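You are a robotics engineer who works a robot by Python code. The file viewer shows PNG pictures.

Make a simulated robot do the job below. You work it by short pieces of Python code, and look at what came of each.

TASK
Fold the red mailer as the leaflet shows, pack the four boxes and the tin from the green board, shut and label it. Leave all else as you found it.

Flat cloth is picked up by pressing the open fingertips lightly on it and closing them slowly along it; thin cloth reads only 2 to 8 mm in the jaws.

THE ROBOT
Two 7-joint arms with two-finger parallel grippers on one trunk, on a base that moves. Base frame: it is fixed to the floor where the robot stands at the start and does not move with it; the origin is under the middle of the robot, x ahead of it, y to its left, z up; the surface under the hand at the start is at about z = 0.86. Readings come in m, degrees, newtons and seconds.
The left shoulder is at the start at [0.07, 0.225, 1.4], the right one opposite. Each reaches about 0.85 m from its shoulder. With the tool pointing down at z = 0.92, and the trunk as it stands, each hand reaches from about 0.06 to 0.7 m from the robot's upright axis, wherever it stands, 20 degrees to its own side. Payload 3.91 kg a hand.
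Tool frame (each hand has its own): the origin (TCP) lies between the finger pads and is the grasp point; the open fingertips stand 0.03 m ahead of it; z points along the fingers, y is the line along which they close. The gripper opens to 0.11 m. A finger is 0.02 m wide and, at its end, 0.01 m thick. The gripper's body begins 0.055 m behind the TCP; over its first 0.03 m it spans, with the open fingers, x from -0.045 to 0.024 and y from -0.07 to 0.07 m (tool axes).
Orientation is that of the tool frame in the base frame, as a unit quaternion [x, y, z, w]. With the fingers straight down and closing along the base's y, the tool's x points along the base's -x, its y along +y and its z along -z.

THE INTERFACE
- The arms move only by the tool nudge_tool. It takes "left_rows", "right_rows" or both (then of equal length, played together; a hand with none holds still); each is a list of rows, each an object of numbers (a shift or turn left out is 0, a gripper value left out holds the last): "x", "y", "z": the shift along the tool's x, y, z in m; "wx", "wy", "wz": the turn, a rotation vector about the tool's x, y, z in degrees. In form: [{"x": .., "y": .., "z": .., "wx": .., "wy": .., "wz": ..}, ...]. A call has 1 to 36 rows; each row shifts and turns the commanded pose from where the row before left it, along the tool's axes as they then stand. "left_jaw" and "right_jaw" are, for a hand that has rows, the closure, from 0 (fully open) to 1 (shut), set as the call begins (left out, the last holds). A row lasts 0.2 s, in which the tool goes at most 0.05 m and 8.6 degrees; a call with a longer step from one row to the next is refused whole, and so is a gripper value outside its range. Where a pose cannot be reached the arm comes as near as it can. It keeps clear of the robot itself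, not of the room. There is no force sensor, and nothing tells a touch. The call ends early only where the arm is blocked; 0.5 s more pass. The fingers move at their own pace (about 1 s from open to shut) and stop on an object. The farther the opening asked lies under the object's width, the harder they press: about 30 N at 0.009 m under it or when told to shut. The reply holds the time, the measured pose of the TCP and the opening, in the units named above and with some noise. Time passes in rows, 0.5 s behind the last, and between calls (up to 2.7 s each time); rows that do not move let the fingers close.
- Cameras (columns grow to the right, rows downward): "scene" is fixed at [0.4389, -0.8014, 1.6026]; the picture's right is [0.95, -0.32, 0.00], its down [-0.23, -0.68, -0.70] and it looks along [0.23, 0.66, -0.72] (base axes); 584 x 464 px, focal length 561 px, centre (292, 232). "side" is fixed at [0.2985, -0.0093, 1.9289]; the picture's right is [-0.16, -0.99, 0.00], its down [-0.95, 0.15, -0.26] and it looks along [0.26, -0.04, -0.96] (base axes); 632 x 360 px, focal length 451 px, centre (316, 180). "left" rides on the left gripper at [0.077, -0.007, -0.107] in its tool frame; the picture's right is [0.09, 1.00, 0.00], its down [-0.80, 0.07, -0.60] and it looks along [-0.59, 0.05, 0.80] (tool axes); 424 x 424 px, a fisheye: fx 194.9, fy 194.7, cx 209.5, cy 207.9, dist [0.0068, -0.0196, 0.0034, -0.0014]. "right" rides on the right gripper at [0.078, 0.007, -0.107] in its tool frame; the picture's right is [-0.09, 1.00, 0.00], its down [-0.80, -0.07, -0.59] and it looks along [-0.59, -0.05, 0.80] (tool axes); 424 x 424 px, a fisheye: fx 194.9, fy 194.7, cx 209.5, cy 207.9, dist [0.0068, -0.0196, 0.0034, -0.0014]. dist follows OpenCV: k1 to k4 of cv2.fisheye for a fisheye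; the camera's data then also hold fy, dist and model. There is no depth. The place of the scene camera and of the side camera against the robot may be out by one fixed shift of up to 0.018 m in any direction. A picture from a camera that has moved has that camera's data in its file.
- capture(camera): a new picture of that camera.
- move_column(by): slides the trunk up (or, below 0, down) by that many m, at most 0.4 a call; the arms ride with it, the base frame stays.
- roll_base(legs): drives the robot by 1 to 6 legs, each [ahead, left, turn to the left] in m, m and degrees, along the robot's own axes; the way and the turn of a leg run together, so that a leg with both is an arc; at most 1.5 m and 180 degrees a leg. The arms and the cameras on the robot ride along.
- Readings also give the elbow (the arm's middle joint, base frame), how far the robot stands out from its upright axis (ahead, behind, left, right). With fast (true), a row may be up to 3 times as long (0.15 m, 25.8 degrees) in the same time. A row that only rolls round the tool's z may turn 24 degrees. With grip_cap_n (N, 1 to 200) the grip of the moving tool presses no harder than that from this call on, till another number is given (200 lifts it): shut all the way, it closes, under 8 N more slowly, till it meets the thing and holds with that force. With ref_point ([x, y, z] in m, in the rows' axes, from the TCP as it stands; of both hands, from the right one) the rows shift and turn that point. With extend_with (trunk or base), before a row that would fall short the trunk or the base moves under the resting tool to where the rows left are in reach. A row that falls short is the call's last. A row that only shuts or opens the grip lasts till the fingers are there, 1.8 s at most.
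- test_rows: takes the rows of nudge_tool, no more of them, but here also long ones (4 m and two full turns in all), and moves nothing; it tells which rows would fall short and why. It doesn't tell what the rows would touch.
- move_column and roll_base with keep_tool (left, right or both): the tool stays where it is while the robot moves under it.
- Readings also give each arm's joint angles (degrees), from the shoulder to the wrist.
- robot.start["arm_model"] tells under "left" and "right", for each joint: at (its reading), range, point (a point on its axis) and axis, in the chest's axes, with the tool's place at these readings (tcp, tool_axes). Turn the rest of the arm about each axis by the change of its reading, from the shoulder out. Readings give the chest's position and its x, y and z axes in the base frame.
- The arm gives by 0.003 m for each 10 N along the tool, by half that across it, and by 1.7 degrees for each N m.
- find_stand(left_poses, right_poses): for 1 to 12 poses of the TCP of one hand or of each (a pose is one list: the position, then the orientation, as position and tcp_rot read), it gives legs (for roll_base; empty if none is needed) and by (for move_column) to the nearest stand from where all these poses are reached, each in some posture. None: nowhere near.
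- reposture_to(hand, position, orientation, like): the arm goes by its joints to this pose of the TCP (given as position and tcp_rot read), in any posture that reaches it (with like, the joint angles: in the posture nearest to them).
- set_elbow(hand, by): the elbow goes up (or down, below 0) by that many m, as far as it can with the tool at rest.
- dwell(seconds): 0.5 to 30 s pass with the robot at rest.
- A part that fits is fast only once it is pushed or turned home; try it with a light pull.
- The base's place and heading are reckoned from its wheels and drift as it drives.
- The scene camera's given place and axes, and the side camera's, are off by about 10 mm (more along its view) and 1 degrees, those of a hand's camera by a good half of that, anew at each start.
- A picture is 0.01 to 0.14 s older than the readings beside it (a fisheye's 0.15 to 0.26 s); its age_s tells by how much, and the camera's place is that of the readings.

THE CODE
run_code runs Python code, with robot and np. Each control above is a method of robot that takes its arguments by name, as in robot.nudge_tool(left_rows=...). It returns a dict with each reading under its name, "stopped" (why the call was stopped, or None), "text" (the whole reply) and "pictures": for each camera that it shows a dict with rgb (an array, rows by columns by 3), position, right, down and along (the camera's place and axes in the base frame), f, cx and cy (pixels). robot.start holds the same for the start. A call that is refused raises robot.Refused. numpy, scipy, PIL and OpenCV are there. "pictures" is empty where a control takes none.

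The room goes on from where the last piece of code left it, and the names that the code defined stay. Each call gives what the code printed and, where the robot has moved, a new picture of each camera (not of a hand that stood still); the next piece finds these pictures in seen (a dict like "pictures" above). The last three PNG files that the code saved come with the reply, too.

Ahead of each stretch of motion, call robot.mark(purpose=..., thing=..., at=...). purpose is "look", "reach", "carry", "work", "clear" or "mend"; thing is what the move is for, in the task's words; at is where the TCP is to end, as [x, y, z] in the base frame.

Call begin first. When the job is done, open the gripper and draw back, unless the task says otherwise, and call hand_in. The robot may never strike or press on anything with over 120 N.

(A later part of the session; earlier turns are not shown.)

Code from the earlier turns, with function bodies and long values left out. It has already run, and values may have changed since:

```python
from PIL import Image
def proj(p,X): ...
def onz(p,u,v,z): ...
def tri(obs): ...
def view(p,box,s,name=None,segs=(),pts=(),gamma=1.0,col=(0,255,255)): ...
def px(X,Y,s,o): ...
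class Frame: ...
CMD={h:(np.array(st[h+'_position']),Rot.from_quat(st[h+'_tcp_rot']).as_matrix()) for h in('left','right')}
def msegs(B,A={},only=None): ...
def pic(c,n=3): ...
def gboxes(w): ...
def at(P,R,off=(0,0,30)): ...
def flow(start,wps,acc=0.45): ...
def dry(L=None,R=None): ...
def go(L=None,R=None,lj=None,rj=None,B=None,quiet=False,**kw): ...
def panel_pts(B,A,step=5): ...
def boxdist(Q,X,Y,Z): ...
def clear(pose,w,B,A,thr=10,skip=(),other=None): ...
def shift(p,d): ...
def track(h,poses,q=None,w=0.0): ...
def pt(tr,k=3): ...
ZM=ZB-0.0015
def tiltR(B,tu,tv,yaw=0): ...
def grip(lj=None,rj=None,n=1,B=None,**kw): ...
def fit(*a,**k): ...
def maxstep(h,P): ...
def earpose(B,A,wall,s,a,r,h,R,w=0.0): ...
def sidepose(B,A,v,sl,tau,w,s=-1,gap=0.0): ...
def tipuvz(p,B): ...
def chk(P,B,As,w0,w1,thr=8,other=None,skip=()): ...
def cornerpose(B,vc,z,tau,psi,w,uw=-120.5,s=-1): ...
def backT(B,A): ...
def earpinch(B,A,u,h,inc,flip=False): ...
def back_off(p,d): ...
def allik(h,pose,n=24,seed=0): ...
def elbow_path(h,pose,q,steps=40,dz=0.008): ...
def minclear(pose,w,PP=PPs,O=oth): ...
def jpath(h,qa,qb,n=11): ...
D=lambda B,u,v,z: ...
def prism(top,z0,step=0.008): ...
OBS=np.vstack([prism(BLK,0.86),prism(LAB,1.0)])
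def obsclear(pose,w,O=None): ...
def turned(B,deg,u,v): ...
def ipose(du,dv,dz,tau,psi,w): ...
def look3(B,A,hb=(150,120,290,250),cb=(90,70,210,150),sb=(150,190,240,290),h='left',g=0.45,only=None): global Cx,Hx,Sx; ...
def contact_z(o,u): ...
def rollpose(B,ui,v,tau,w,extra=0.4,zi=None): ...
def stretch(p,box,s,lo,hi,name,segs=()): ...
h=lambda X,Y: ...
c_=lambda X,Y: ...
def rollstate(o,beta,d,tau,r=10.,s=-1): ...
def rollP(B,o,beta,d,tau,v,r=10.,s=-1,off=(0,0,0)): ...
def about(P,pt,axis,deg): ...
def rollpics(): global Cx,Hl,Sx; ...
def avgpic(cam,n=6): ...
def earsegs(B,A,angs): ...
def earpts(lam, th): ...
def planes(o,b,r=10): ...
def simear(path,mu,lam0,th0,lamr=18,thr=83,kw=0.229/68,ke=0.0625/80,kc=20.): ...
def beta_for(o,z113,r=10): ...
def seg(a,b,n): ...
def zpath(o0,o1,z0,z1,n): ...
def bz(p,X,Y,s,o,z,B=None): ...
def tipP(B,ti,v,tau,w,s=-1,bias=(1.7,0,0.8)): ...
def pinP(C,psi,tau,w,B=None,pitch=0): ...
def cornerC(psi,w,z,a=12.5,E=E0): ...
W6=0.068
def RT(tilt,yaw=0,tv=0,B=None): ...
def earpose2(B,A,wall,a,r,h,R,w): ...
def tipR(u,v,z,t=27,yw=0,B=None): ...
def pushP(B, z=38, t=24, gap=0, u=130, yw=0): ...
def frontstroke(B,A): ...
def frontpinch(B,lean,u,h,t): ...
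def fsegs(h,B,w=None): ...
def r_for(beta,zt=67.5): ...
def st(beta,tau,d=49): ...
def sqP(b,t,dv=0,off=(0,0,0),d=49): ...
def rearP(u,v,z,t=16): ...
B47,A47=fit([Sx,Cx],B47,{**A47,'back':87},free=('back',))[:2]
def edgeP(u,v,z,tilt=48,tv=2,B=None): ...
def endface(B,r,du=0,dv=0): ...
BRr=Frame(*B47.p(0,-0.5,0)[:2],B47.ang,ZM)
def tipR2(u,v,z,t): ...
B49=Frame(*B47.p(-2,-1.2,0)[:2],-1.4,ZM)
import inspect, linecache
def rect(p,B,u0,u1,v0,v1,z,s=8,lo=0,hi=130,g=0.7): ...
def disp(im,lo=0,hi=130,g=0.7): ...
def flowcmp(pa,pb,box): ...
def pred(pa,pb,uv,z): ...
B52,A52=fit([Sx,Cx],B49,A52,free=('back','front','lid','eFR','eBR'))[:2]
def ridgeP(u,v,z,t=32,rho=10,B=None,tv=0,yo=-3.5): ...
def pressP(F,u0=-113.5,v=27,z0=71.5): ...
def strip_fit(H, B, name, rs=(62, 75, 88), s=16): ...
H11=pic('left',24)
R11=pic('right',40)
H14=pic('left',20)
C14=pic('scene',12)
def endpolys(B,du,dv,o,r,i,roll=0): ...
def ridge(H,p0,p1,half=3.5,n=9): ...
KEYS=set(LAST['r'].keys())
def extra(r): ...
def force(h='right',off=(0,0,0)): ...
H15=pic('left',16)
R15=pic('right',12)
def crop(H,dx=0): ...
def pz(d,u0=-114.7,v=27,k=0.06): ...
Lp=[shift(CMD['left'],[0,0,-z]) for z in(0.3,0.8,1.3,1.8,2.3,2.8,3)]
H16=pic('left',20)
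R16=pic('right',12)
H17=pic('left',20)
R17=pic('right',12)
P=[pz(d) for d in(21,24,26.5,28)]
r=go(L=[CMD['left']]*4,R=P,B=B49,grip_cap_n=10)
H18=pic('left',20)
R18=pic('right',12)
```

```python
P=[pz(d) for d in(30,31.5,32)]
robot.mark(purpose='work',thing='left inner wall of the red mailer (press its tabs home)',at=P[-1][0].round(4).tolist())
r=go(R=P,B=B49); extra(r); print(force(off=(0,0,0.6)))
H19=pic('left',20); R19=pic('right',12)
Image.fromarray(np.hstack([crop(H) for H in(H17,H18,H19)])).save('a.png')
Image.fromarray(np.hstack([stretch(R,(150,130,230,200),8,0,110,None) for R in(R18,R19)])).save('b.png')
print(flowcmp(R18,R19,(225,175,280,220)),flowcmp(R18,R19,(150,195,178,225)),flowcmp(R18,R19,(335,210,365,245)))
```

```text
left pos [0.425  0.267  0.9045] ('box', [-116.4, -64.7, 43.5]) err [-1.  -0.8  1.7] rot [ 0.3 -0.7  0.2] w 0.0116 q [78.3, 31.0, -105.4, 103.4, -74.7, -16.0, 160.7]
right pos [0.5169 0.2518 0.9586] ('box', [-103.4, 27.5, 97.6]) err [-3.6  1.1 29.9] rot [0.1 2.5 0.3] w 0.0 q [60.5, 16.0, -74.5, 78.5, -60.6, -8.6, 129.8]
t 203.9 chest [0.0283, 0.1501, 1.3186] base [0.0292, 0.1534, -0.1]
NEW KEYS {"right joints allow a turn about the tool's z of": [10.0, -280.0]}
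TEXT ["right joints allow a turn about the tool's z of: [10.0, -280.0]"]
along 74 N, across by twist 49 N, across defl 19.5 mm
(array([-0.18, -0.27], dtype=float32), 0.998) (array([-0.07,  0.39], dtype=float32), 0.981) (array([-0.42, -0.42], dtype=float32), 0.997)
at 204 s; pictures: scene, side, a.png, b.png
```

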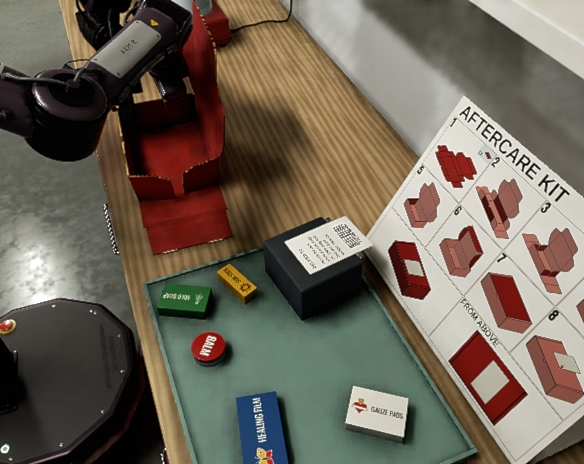

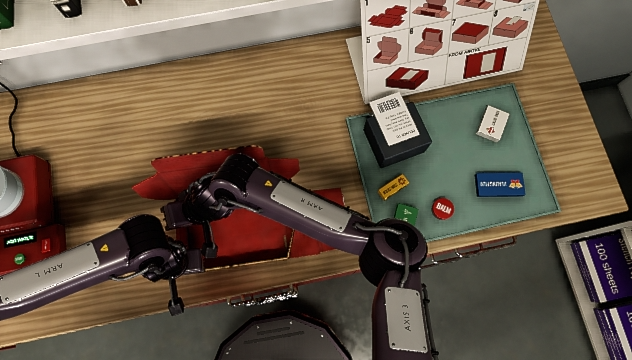

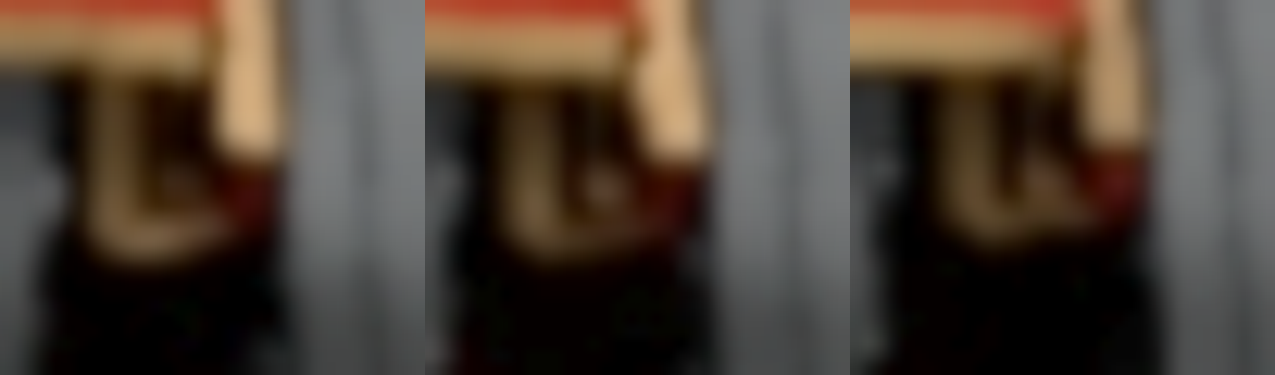

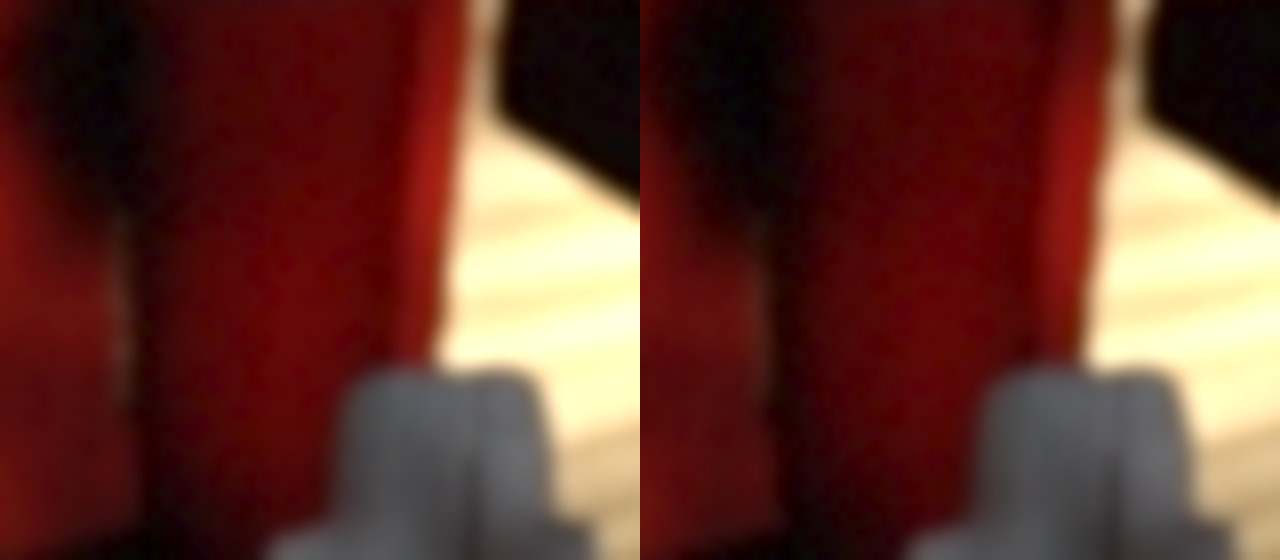

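```python
P=[pz(d) for d in(27,20,12,5,-1,-5)]
Lp=[shift(CMD['left'],[0,0,z]) for z in(0,0.3,0.8,1.3,1.8,2)]
robot.mark(purpose='clear',thing='left wall of the red mailer',at=P[-1][0].round(4).tolist())
r=go(L=Lp,R=P,B=B49); extra(r)
H20=pic('left',20); R20=pic('right',12)
Image.fromarray(np.hstack([crop(H) for H in(H15,H19,H20)])).save('a.png')
Image.fromarray(np.hstack([stretch(R,(150,130,230,200),8,0,110,None) for R in(R15,R20)])).save('b.png')
```

```text
left pos [0.4249 0.2656 0.9054] ('box', [-115.0, -64.8, 44.4]) err [ 0.4 -0.8  0.6] rot [ 0.3 -1.1  0.1] w 0.0112 q [78.5, 31.4, -105.1, 105.0, -75.0, -16.3, 161.8]
right pos [0.5162 0.2504 0.9652] ('box', [-102.0, 26.9, 104.2]) err [-0.3  0.5 -0.6] rot [-0.  -0.1  0.1] w 0.0 q [61.5, 15.7, -74.0, 80.5, -63.9, -11.0, 132.9]
t 206.4 chest [0.0362, 0.1507, 1.3194] base [0.0292, 0.1534, -0.1]
NEW KEYS {"right joints allow a turn about the tool's z of": [10.0, -270.0]}
TEXT ["right joints allow a turn about the tool's z of: [10.0, -270.0]"]
at 206 s; pictures: scene, right, side, a.png, b.png
```

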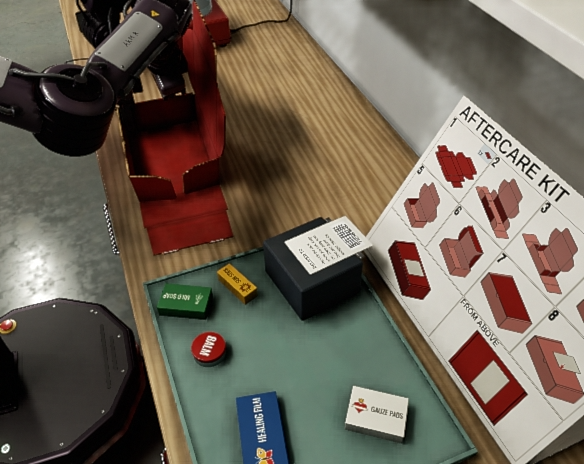

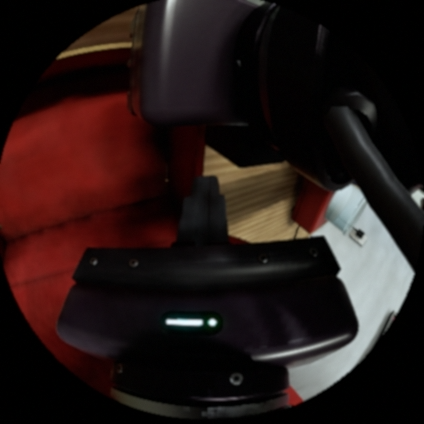

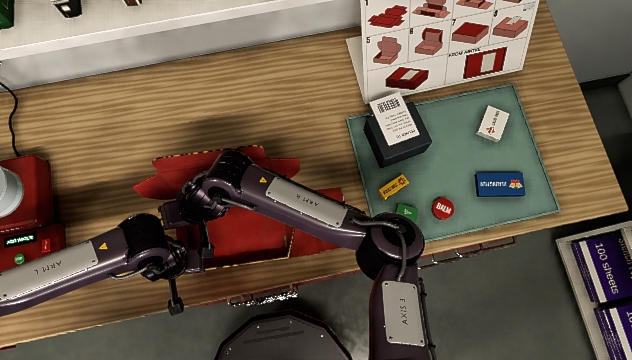

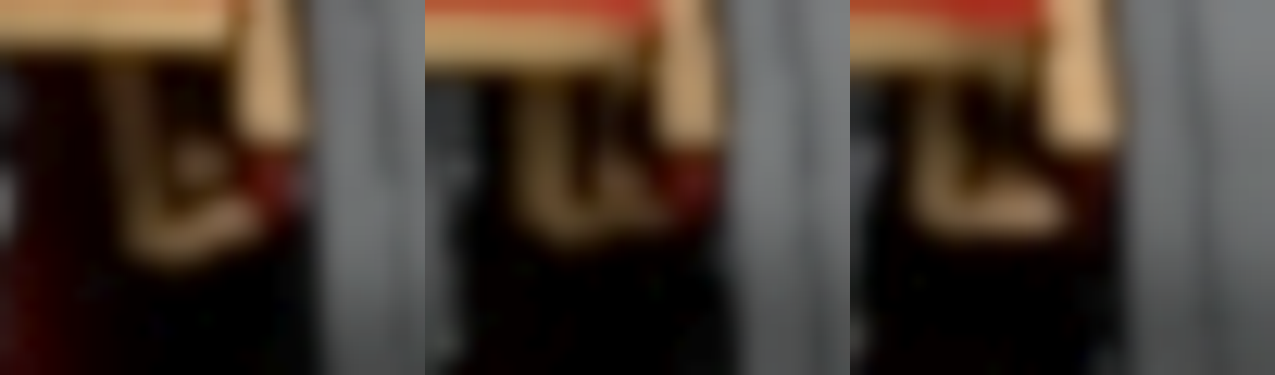

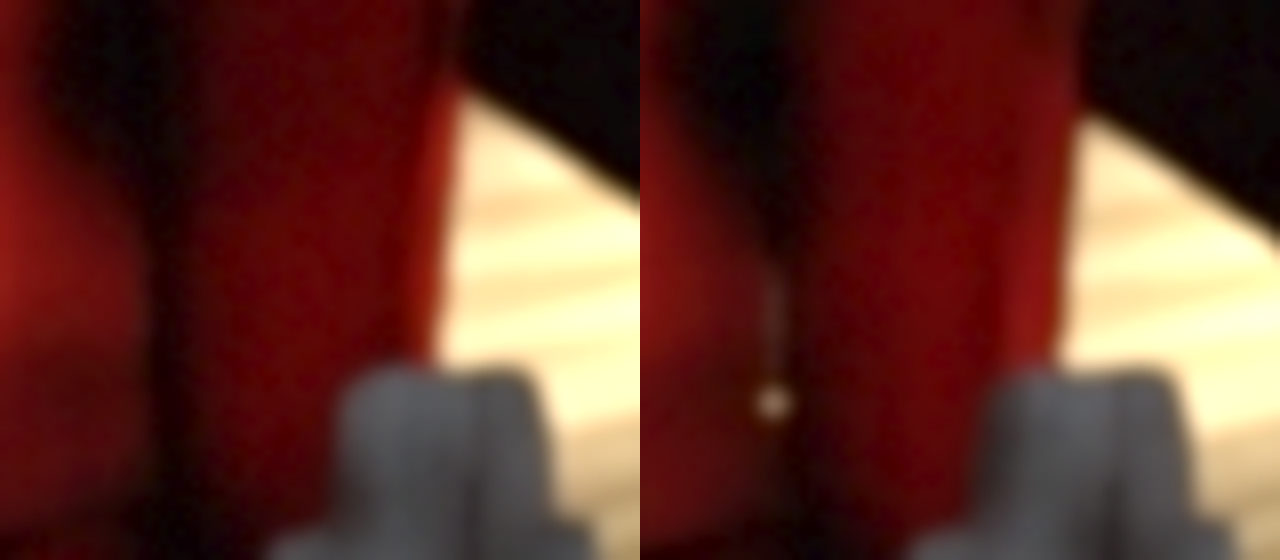

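```python
robot.mark(purpose='work',thing='left inner wall of the red mailer (check that its tabs hold)',at=CMD['left'][0].round(4).tolist())
r=grip(lj=1-0.028/0.11,n=1,B=B49); extra(r)
H21=pic('left',20); R21=pic('right',20); C21=pic('scene',12)
Image.fromarray(np.hstack([view(H,(165,150,255,235),7.2,gamma=0.4) for H in(H14,H21)])).save('a.png')
Image.fromarray(np.hstack([stretch(R,(145,130,220,200),8.5,0,80,None) for R in(R20,R21)])).save('b.png')
Image.fromarray(np.vstack([view(C,(110,90,210,145),10,gamma=0.45) for C in(C14,C21)])).save('c.png')
```

```text
left pos [0.4246 0.2656 0.905 ] ('box', [-115.0, -65.1, 44.0]) err [ 0.5 -1.1  0.2] rot [-0.  -0.   0.2] w 0.0282 q [78.5, 30.4, -105.4, 104.3, -75.9, -16.3, 162.5]
right pos [0.5156 0.2499 0.9651] ('box', [-101.4, 26.3, 104.1]) err [ 0.3 -0.1 -0.6] rot [ 0.1 -0.   0.1] w 0.0 q [61.6, 15.6, -74.0, 80.5, -63.9, -11.0, 132.9]
t 207.3 chest [0.0363, 0.1508, 1.3194] base [0.0292, 0.1535, -0.1]
at 207 s; pictures: scene, left, side, a.png, b.png, c.png
```

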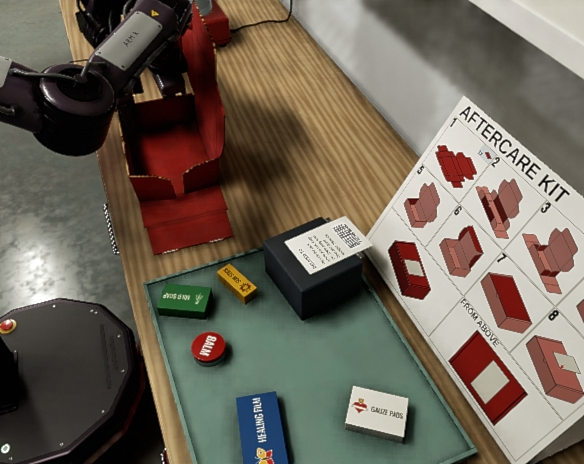

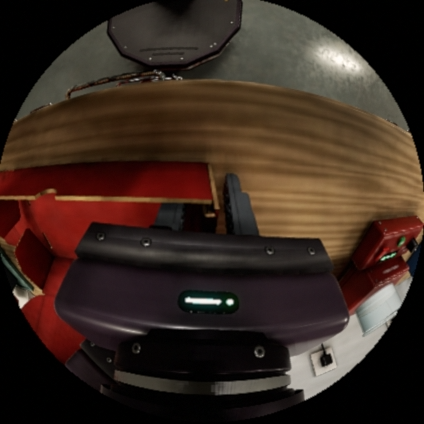

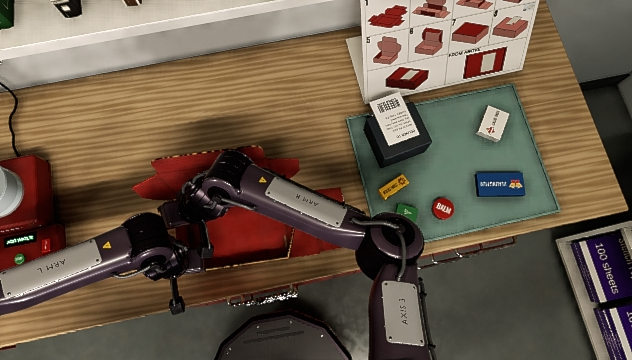

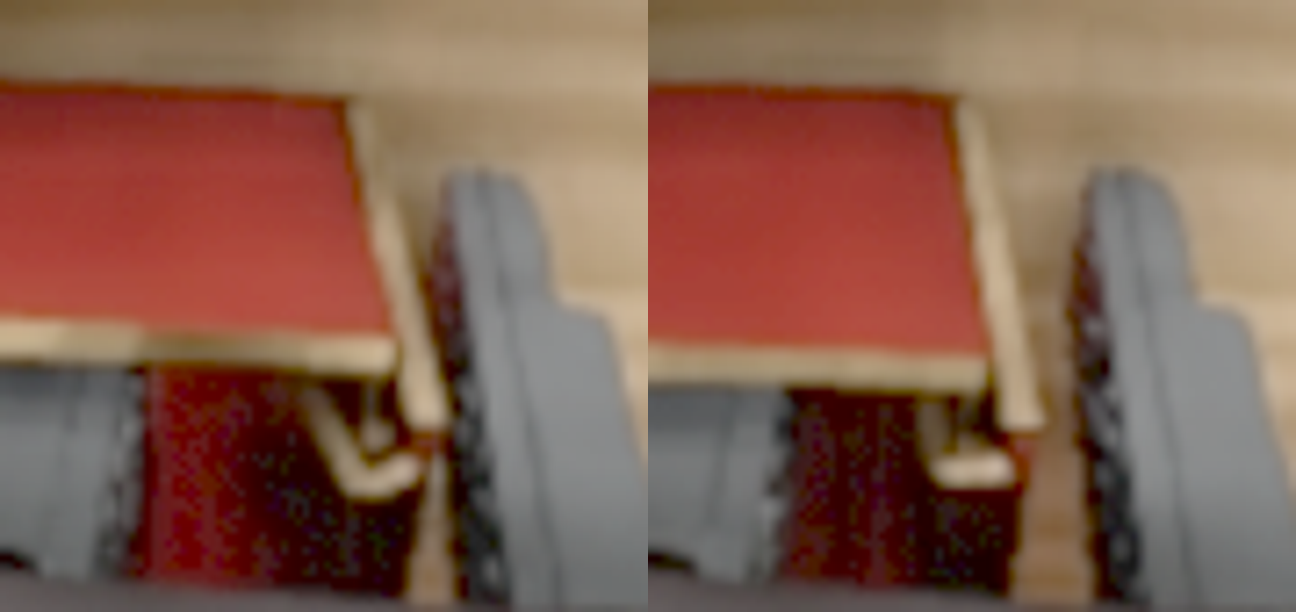

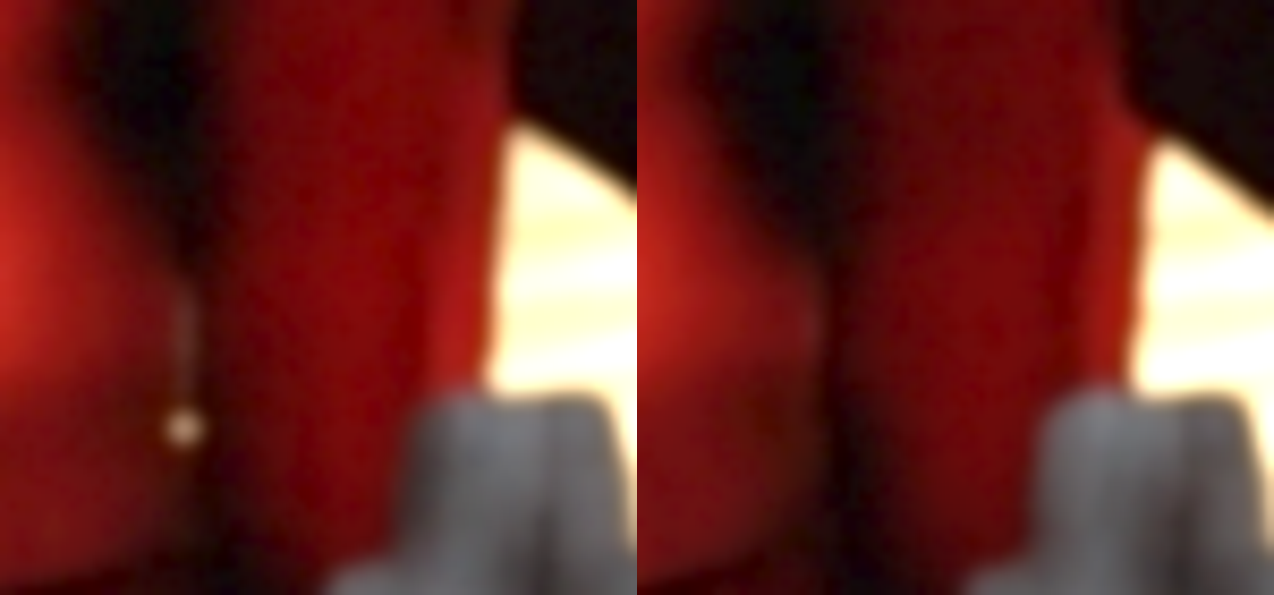

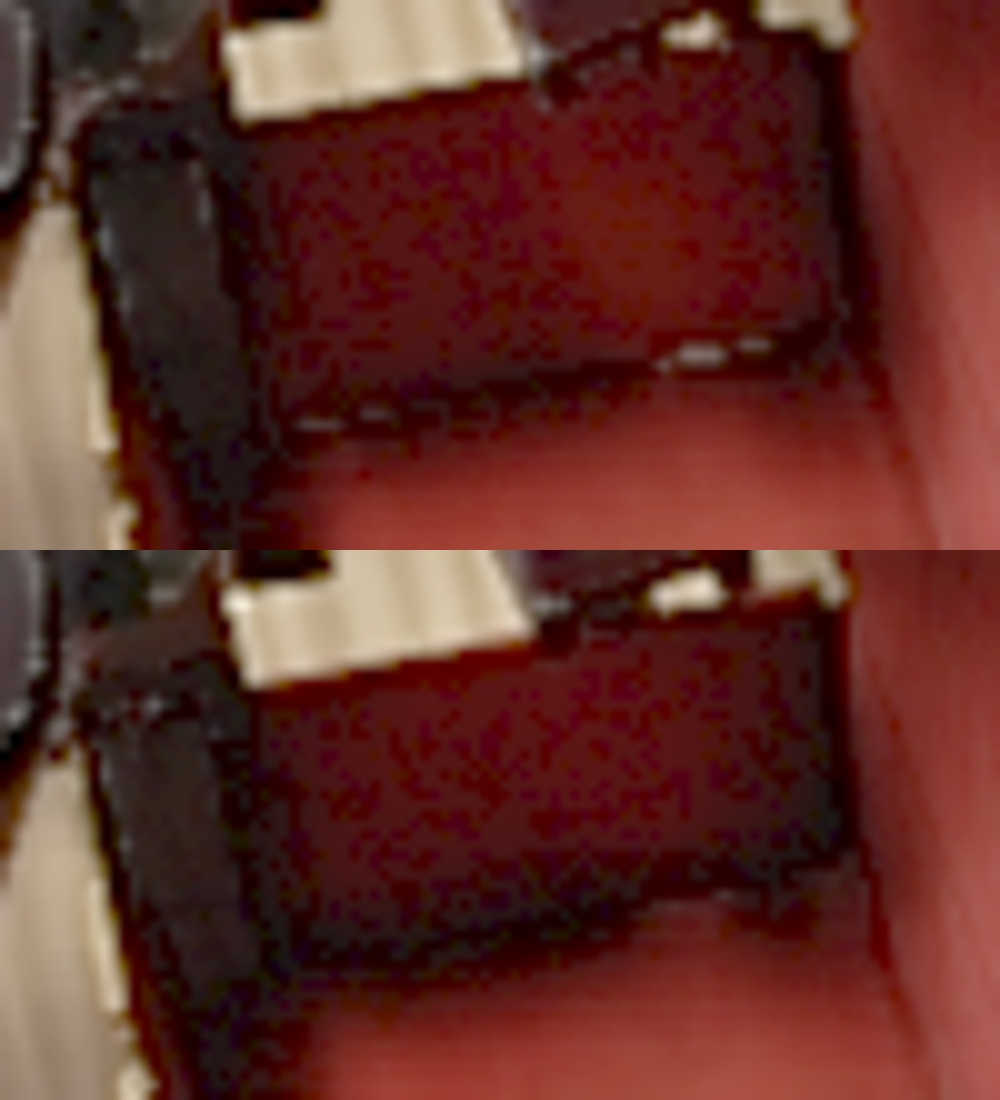

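```python
KEYS|={"right joints allow a turn about the tool's z of","left joints allow a turn about the tool's z of"}
Sx=pic('side',4);Cx=C21
A54={**A52,'oL':90,'rL':88,'iL':92,'back':86,'front':86.5}
B54,A54=fit([Sx,Cx],B49,A54,free=('back','front','lid','eFR','eBR'))[:2]
view(Sx,(120,120,370,300),5,'a.png',msegs(B54,A54),gamma=0.6); view(Cx,(90,0,270,270),4.5,'b.png',msegs(B54,A54),gamma=0.6)
print(BRr.o,BRr.ang,B47.o,B47.ang,W6)
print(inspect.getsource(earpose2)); print(len(OBS),OBS.min(0),OBS.max(0))
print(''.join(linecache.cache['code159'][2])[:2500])
```

```text
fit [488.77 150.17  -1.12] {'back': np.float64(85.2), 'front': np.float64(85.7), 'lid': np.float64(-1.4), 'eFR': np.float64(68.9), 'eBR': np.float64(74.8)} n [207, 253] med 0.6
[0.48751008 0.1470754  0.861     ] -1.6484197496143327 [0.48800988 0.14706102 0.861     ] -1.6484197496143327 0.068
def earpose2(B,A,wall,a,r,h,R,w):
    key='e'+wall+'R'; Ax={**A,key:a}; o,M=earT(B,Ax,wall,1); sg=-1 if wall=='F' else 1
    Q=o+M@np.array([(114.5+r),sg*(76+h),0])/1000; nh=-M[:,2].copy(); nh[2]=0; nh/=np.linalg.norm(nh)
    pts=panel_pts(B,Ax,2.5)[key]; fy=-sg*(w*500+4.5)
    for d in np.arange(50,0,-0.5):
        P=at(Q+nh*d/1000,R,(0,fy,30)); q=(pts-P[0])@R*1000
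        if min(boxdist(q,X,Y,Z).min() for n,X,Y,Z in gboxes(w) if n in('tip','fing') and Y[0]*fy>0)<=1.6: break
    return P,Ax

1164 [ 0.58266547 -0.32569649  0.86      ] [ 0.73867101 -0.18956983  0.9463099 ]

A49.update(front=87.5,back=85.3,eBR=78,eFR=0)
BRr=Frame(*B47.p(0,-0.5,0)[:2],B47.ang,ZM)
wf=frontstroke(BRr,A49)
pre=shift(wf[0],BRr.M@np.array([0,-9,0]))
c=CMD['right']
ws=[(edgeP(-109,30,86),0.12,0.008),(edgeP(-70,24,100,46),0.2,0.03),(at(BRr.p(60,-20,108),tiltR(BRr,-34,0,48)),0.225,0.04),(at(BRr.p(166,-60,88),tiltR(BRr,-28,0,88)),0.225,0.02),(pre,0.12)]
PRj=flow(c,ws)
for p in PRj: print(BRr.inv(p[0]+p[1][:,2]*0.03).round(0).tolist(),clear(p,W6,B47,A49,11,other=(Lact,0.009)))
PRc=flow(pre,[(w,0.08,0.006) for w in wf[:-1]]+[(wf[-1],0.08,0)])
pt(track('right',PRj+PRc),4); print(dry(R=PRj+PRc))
at 207 s; pictures: a.png, b.png
```

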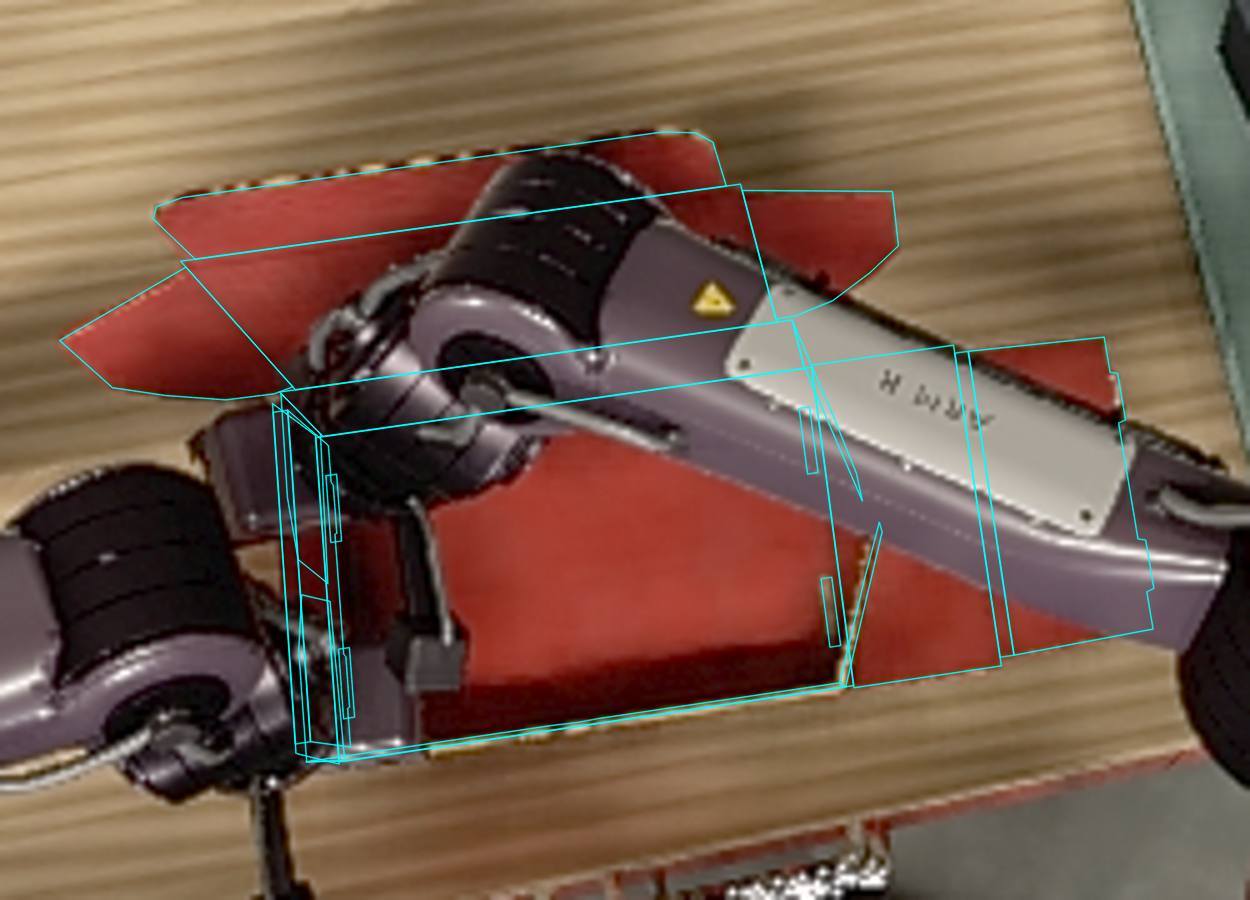

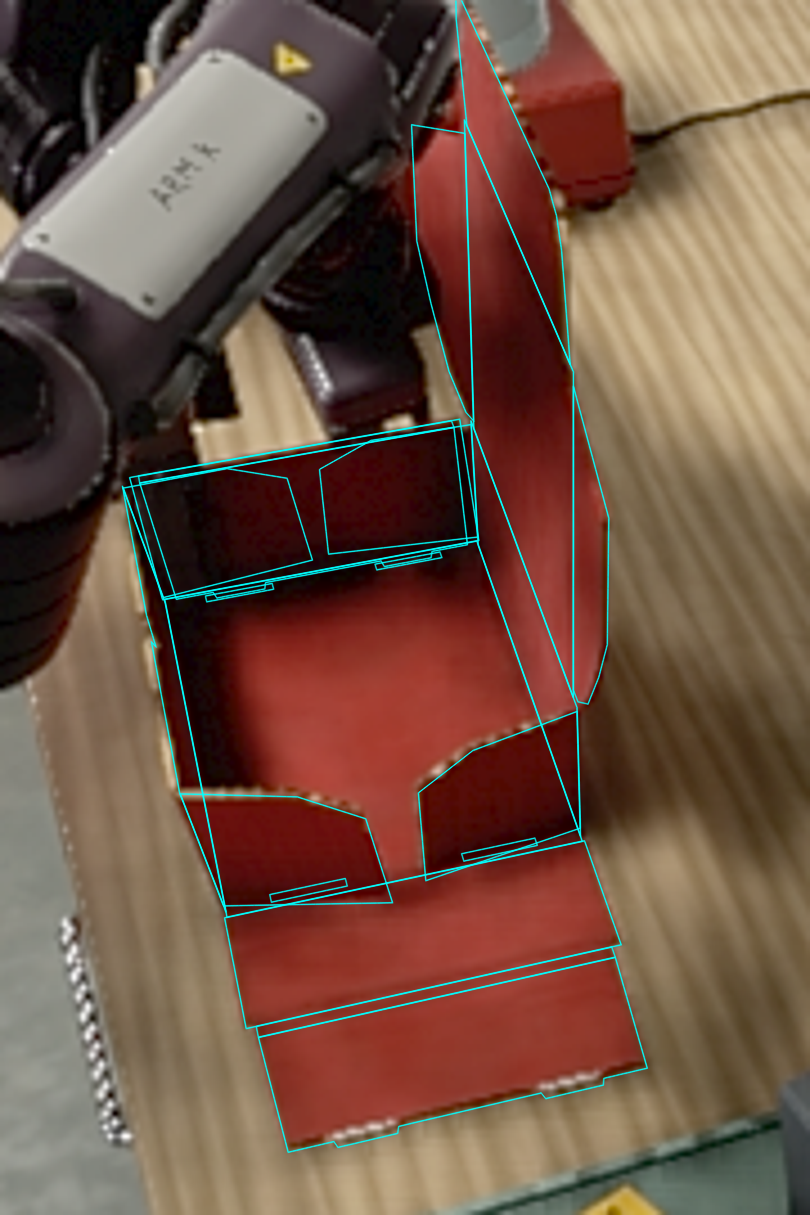

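```python
Cx=pic('scene',8); Sx=pic('side',8)
view(Cx,(145,250,275,380),9,'a.png',gamma=0.7); view(Cx,(225,370,425,464),6.2,'b.png',gamma=0.7); view(Sx,(365,95,540,250),7,'c.png',gamma=0.7)
```

```text
at 207 s; pictures: a.png, b.png, c.png
```

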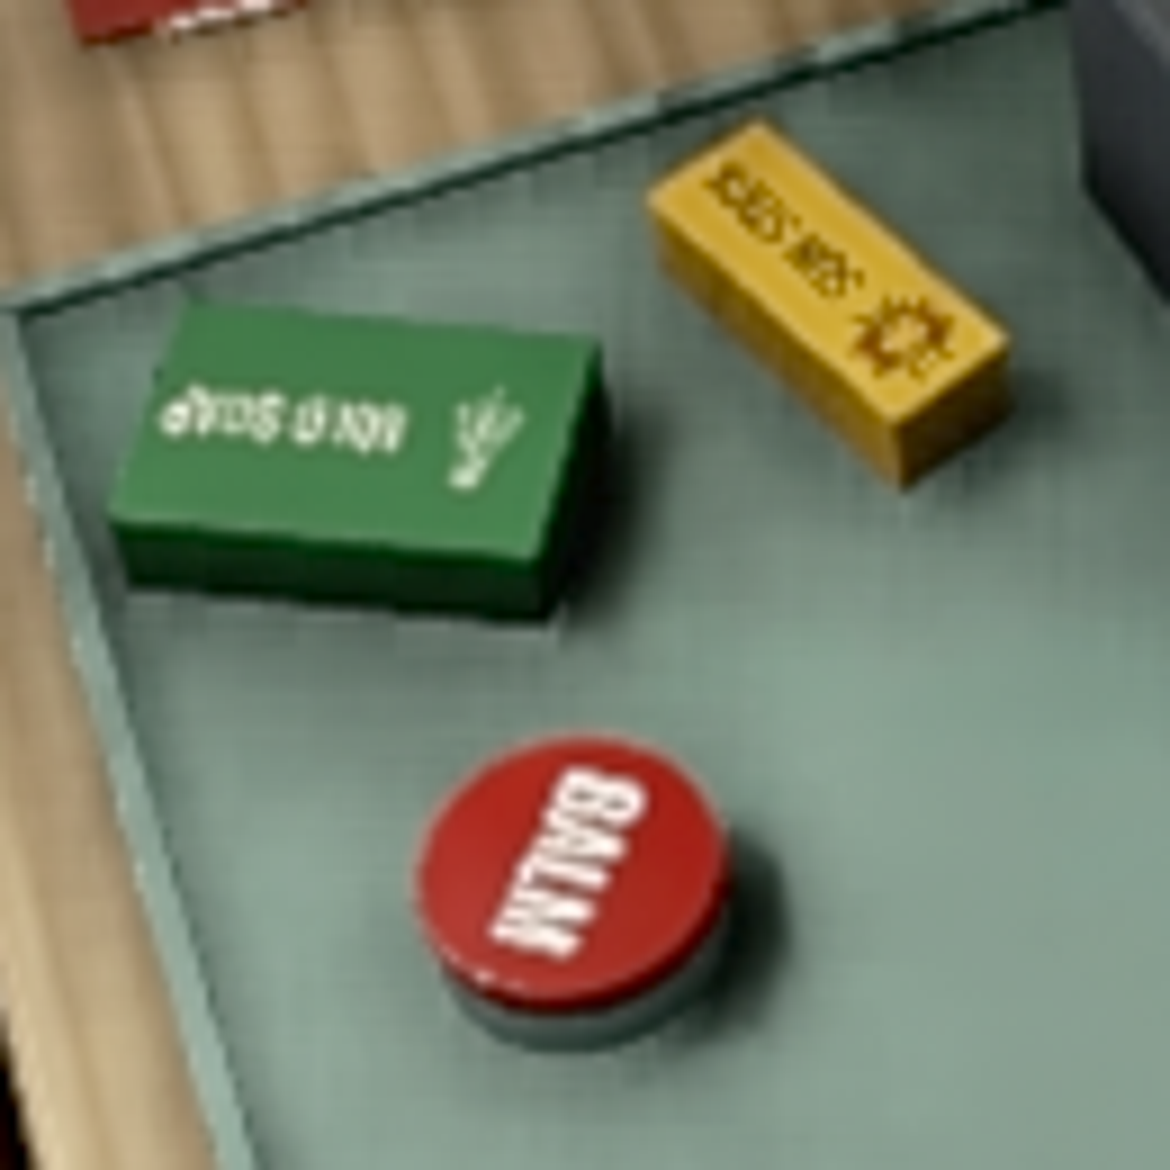

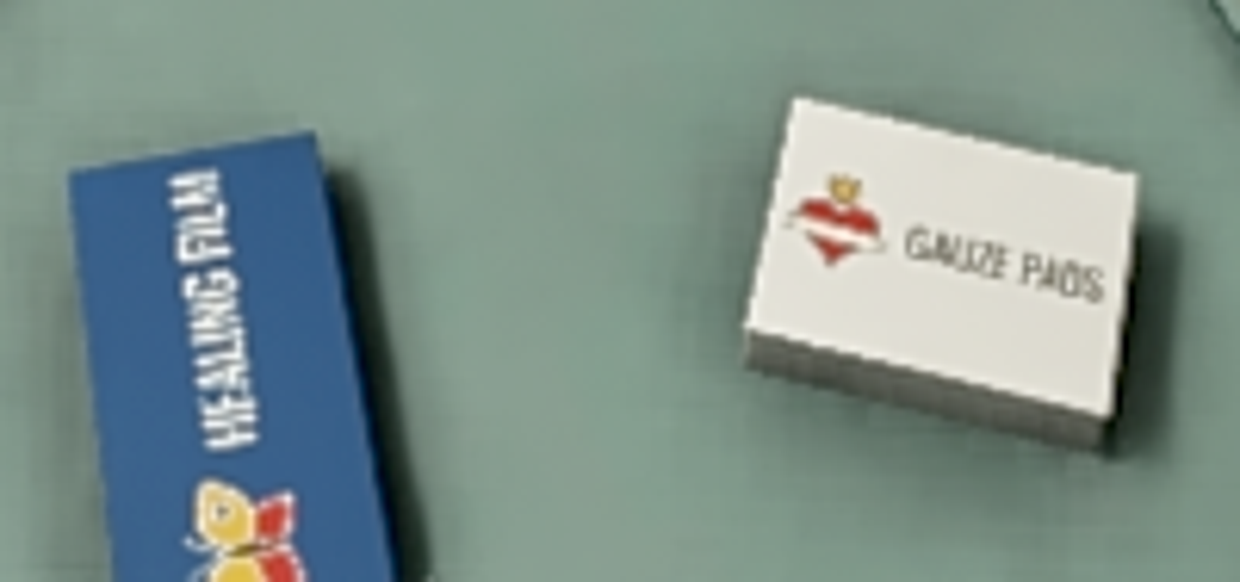

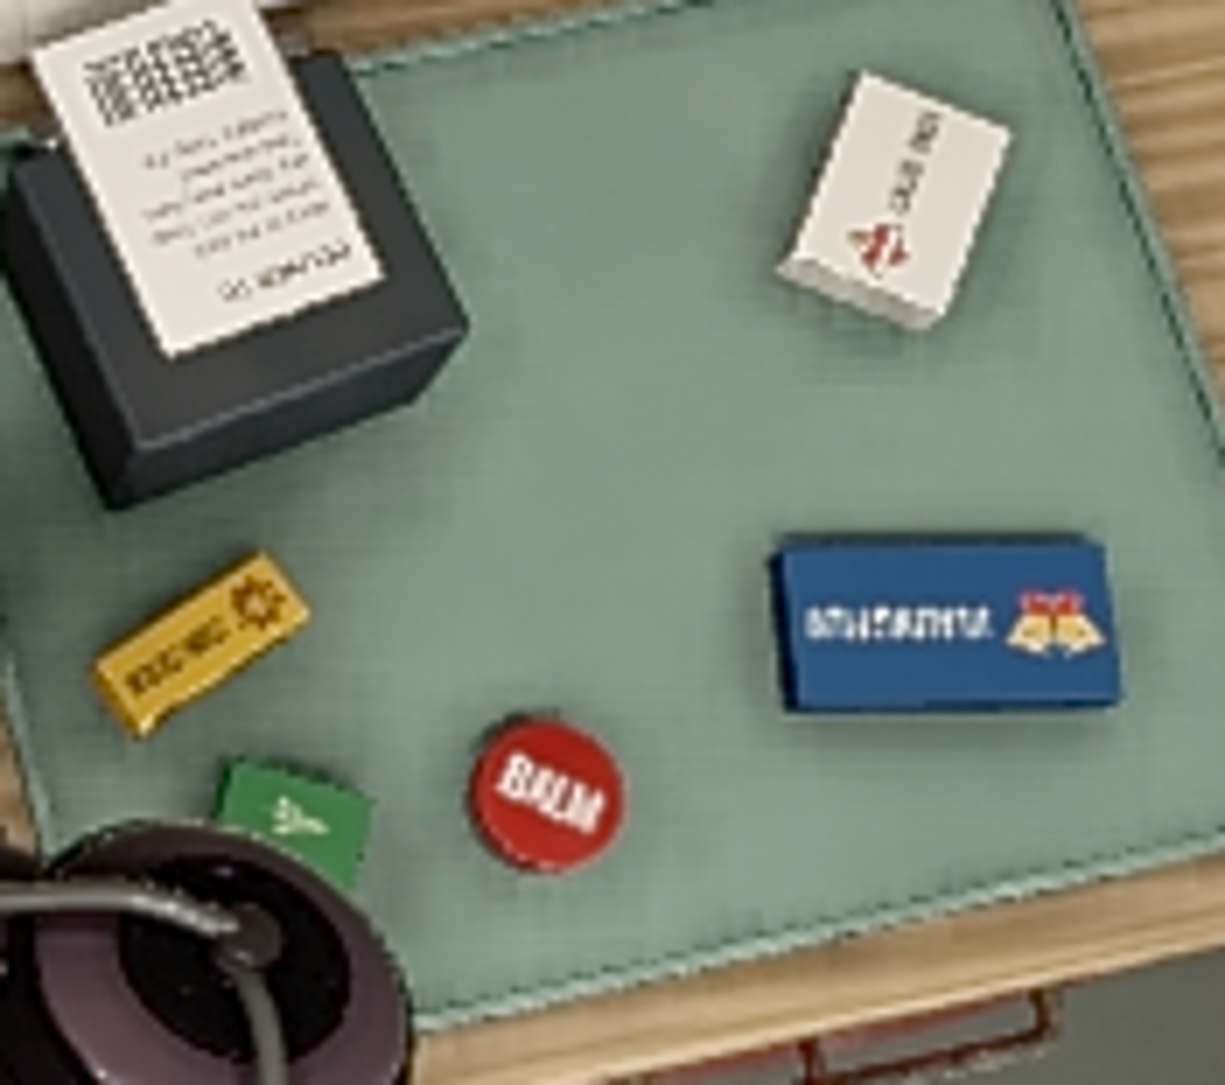

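```python
a_=lambda X,Y:px(X,Y,9,(145,250)); b_=lambda X,Y:px(X,Y,6.2,(225,370)); c_=lambda X,Y:px(X,Y,7,(365,95))
def T2(pc,ps):
    X,res=tri([(Cx,*pc),(Sx,*ps)]); print(np.round(X*1000,1),res); return X
print('sun'); sun=[T2(a_(645,200),c_(140,732)),T2(a_(760,117),c_(95,665)),T2(a_(1012,337),c_(265,550)),T2(a_(890,425),c_(312,610))]
print('soap'); so=[T2(a_(602,340),c_(232,760)),T2(a_(535,562),c_(376,800))]
print('tin'); tin=T2(a_(572,868),c_(550,795))
print('film'); fi=[T2(b_(68,172),c_(800,708)),T2(b_(314,130),c_(781,545))]
print('gauze'); ga=[T2(b_(795,96),c_(793,255)),T2(b_(1140,175),c_(863,70)),T2(b_(1112,420),c_(1015,133)),T2(b_(745,327),c_(942,317))]
def hgt(p,top,bot,z):
    X=onz(p,*top,z); zs=np.linspace(z-0.05,z,201); e=[np.linalg.norm(proj(p,[X[0],X[1],q])-bot) for q in zs]; return round((z-zs[np.argmin(e)])*1000,1),round(zs[np.argmin(e)],4)
print(hgt(Cx,a_(890,425),a_(903,492),sun[3][2]),hgt(Cx,a_(535,562),a_(545,622),so[1][2]),hgt(Cx,b_(1112,420),b_(1105,452),ga[2][2]),hgt(Cx,b_(745,327),b_(748,366),ga[3][2]))
print('board corner',onz(Cx,*a_(0,305),0.868))
```

```text
sun
[ 502.8 -202.5  889.1] [array([-0.5,  0.2]), array([-0.1, -0.4])]
[ 527.  -192.1  891.1] [array([-0.4,  0.2]), array([-0.1, -0.3])]
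[ 555.9 -256.2  891.9] [array([-0.1,  0.1]), array([-0. , -0.1])]
[ 531.9 -267.3  891.8] [array([ 0.5, -0.2]), array([0.1, 0.3])]
soap
[ 488.4 -230.7  888.6] [array([-0.4,  0.2]), array([-0.1, -0.3])]
[ 467.  -274.3  890.1] [array([-0.3,  0.1]), array([-0.1, -0.2])]
tin
[ 459.6 -332.4  886.5] [array([-0.2,  0.1]), array([-0. , -0.1])]
film
[ 475.6 -422.3  885. ] [array([-0.7,  0.3]), array([-0.1, -0.4])]
[ 530.2 -430.5  885.6] [array([ 0.2, -0.1]), array([0. , 0.1])]
gauze
[ 630.5 -459.8  889.8] [array([-0.3,  0.2]), array([-0. , -0.2])]
[ 693.  -501.6  890.6] [array([ 0., -0.]), array([0., 0.])]
[ 662.2 -548.1  890.1] [array([-0.5,  0.3]), array([-0. , -0.3])]
[ 600.  -504.8  889.2] [array([-0.2,  0.1]), array([-0. , -0.1])]
(np.float64(19.2), np.float64(0.8725)) (np.float64(17.0), np.float64(0.8731)) (np.float64(14.8), np.float64(0.8754)) (np.float64(17.8), np.float64(0.8715))
board corner [ 0.38969581 -0.16959785  0.868     ]
at 207 s; pictures: none, as the robot has not moved
```

```python
soap=[onz(Cx,*a_(*q),0.8895) for q in((190,295),(602,340),(535,562),(105,520))]
film=[fi[0],fi[1],onz(Sx,*c_(1103,542),0.8853),onz(Sx,*c_(1122,703),0.8853)]
ITEM={'sun':np.array(sun),'soap':np.array(soap),'film':np.array(film),'gauze':np.array(ga)}
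for k,c in ITEM.items():
    e=[np.linalg.norm((c[(i+1)%4]-c[i])[:2])*1000 for i in range(4)]; print(k,np.round(c.mean(0),4),np.round(e,1))
def surf(c,n=12): return np.array([(c[0]*(1-a)+c[1]*a)*(1-b)+(c[3]*(1-a)+c[2]*a)*b for a in np.linspace(0,1,n) for b in np.linspace(0,1,n)])
OB2=np.vstack([OBS]+[surf(c) for c in ITEM.values()]+[surf(np.array([tin+[a*.028,b*.028,0] for a,b in((-1,-1),(1,-1),(1,1),(-1,1))])),np.linspace([0.39,-0.168,0.876],[0.74,-0.15,0.876],80)])
BR2=Frame(*B54.p(0,-0.5,0)[:2],B54.ang,ZM)
def tipR3(u,v,z,t): return at(BR2.p(u,v,z),RT(t,0,B=BR2))
A54.update(eFR=70,eBR=76)
pre=tipR3(158,0,30,22)
ws=[(ridgeP(-108,26,92),0.12,0.008),(at(BR2.p(-60,18,104),tiltR(BR2,-32,0,20)),0.2,0.03),(at(BR2.p(60,4,108),tiltR(BR2,-28,0,62)),0.225,0.04),(tipR3(160,0,88,22),0.2,0.03),(pre,0.12,0.0)]
PR=flow(CMD['right'],ws)
WE=0.044
for p in PR: print(BR2.inv(p[0]+p[1][:,2]*0.03).round(0).tolist(),clear(p,WE,B54,A54,10,other=(CMD['left'],0.009)))
pt(track('right',PR),4)
# stroke
def earang(P,w,wall):
    key='e'+wall+'R'; sg=-1 if wall=='F' else 1
    for a in np.arange(178,60,-1.0):
        q=(panel_pts(B54,{**A54,key:a},2.5)[key]-P[0])@P[1]*1000
        if min(boxdist(q,X,Y,Z).min() for n,X,Y,Z in gboxes(w))<=1.5: return a+1
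for u in(120,100,85,75,68):
    P=tipR3(u,0,28,22); print(u,[(w,earang(P,w/1000,'F'),earang(P,w/1000,'B')) for w in(44,85,92,98)])
print(clear(tipR3(72,0,28,22),0.096,B54,{**A54,'eFR':163,'eBR':163},10))
```

```text
sun [ 0.5294 -0.2295  0.8909] [26.4 70.4 26.4 71. ]
soap [ 0.4451 -0.2359  0.8895] [74.3 47.7 74.3 49.1]
film [ 0.4945 -0.4801  0.8853] [ 55.2 109.4  56.  108. ]
gauze [ 0.6464 -0.5036  0.8899] [75.2 55.8 75.8 54.3]
[-109.0, 24.0, 92.0] {'body/oth_box7': 22.5, 'body/oth_wrist8': 15.7, 'cam/oth_wrist8': 20.1, 'carr/oth_wrist29': 20.8, 'body/oth_wrist29': 5.9, 'wrist/oth_wrist29': -5.0, 'wrist2/oth_wrist29': 0.0, 'cam/oth_wrist29': 8.3, 'brk/oth_wrist29': 10.1}
[-82.0, 21.0, 100.0] {'tip/oth_box7': 21.9, 'fing/oth_box7': 20.6, 'carr/oth_wrist8': 22.7, 'body/oth_wrist8': 9.8, 'fing/oth_wrist29': 22.0, 'carr/oth_wrist29': 14.6, 'body/oth_wrist29': 1.0, 'wrist/oth_wrist29': 15.6, 'wrist2/oth_wrist29': 24.2}
[-53.0, 17.0, 104.0] {'tip/oth_box7': 16.5, 'fing/oth_box7': 18.7, 'tip/oth_wrist8': 24.9, 'fing/oth_wrist8': 19.8, 'body/oth_wrist8': 15.9, 'fing/oth_wrist29': 18.1, 'carr/oth_wrist29': 16.9, 'body/oth_wrist29': 3.9}
[-31.0, 15.0, 105.0] {'body/oth_wrist29': 18.0}
[-10.0, 12.0, 106.0] {}
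[11.0, 9.0, 106.0] {}
[33.0, 7.0, 107.0] {}
[54.0, 5.0, 107.0] {}
[77.0, 3.0, 104.0] {}
[100.0, 2.0, 100.0] {}
[124.0, 1.0, 95.0] {}
[147.0, 0.0, 90.0] {}
[159.0, 0.0, 66.0] {}
[158.0, 0.0, 44.0] {}
[158.0, 0.0, 30.0] {}
   [62, 16, -73, 81, -65, -10, 134] 0.0 0.0
   [64, 33, -74, 96, -67, -4, 108] 0.0 0.0
   [67, 47, -77, 103, -68, 0, 75] 0.0 0.0
   [67, 55, -82, 102, -66, 1, 44] 0.0 0.0
   [64, 53, -84, 98, -62, -1, 41] 0.0 0.0
120 [(44, np.float64(97.0), np.float64(96.0)), (85, np.float64(100.0), np.float64(101.0)), (92, np.float64(103.0), np.float64(102.0)), (98, np.float64(104.0), np.float64(104.0))]
100 [(44, np.float64(118.0), np.float64(118.0)), (85, np.float64(134.0), np.float64(134.0)), (92, np.float64(138.0), np.float64(138.0)), (98, np.float64(141.0), np.float64(142.0))]
85 [(44, np.float64(131.0), np.float64(131.0)), (85, np.float64(148.0), np.float64(147.0)), (92, np.float64(151.0), np.float64(150.0)), (98, np.float64(155.0), np.float64(154.0))]
75 [(44, np.float64(137.0), np.float64(137.0)), (85, np.float64(153.0), np.float64(152.0)), (92, np.float64(157.0), np.float64(155.0)), (98, np.float64(160.0), np.float64(158.0))]
68 [(44, np.float64(141.0), np.float64(141.0)), (85, np.float64(157.0), np.float64(155.0)), (92, np.float64(159.0), np.float64(158.0)), (98, np.float64(163.0), np.float64(161.0))]
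{'tip/eFR': 5.0, 'fing/eFR': 4.6, 'tip/eBR': 6.5, 'fing/eBR': 6.2}
at 207 s; pictures: none, as the robot has not moved
```

```python
ws=[(ridgeP(-108,28,90),0.12,0.008),(at(BR2.p(-35,26,100),tiltR(BR2,-34,0,12)),0.2,0.03),(at(BR2.p(60,6,106),tiltR(BR2,-28,0,56)),0.225,0.04),(tipR3(160,0,88,22),0.2,0.03),(pre,0.12,0.0)]
PR=flow(CMD['right'],ws); WE=0.056
for p in PR: 
    c={k:x for k,x in clear(p,WE,B54,A54,10,other=(CMD['left'],0.009)).items() if x<12}
    if c: print(BR2.inv(p[0]+p[1][:,2]*0.03).round(0).tolist(),c)
print(len(PR),maxstep('right',PR),dry(R=PR))
robot.mark(purpose='reach',thing='right ears of the red mailer',at=pre[0].round(4).tolist())
cl=CMD['left']
r=go(L=[cl]*4,R=PR[:4],lj=1.0,B=B54,grip_cap_n=200,quiet=True)
Lq=[shift(cl,[0,0,-min(3,1+i)]) for i in range(len(PR)-4)]
r=go(L=Lq,R=PR[4:],rj=1-WE/0.11,B=B54); extra(r)
Sx=pic('side',3);Cx=pic('scene',3);Hr=pic('right',6)
B55,A55=fit([Sx,Cx],B54,A54,free=('back','front','lid'))[:2]
view(Hr,(70,70,350,270),4.5,'a.png',msegs(B55,A55,['eFR','eBR','base','slotR-1','slotR1']),gamma=0.55)
view(Sx,(120,120,370,300),5,'b.png',msegs(B55,A55),gamma=0.6)
```

```text
[-107.0, 26.0, 91.0] {'body/oth_wrist29': 7.8, 'wrist/oth_wrist29': -2.3, 'wrist2/oth_wrist29': 2.7, 'cam/oth_wrist29': 10.7}
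[-75.0, 26.0, 96.0] {'body/oth_wrist29': 7.2}
16 (np.float64(0.039), np.float64(7.7)) every row is in reach
left pos [0.4282 0.2636 0.9063] ('box', [-112.2, -62.8, 45.3]) err [2.4 2.5 4.5] rot [-0.1 -2.5  0.1] w 0.0095 q [78.1, 32.3, -104.7, 104.7, -73.6, -15.7, 160.1]
right pos [ 0.4861 -0.0201  0.9212] ('box', [170.3, 0.6, 60.2]) err [1.  1.1 2.4] rot [-0.1  0.1  0.3] w 0.0558 q [63.0, 53.9, -82.9, 98.6, -62.3, -1.0, 40.1]
t 212.0 chest [0.036, 0.1514, 1.3198] base [0.0292, 0.1534, -0.1]
fit [489.65 148.07  -1.66] {'back': np.float64(84.6), 'front': np.float64(84.8), 'lid': np.float64(-0.8)} n [266, 174] med 0.68
at 212 s; pictures: scene, right, left, side, a.png, b.png
```

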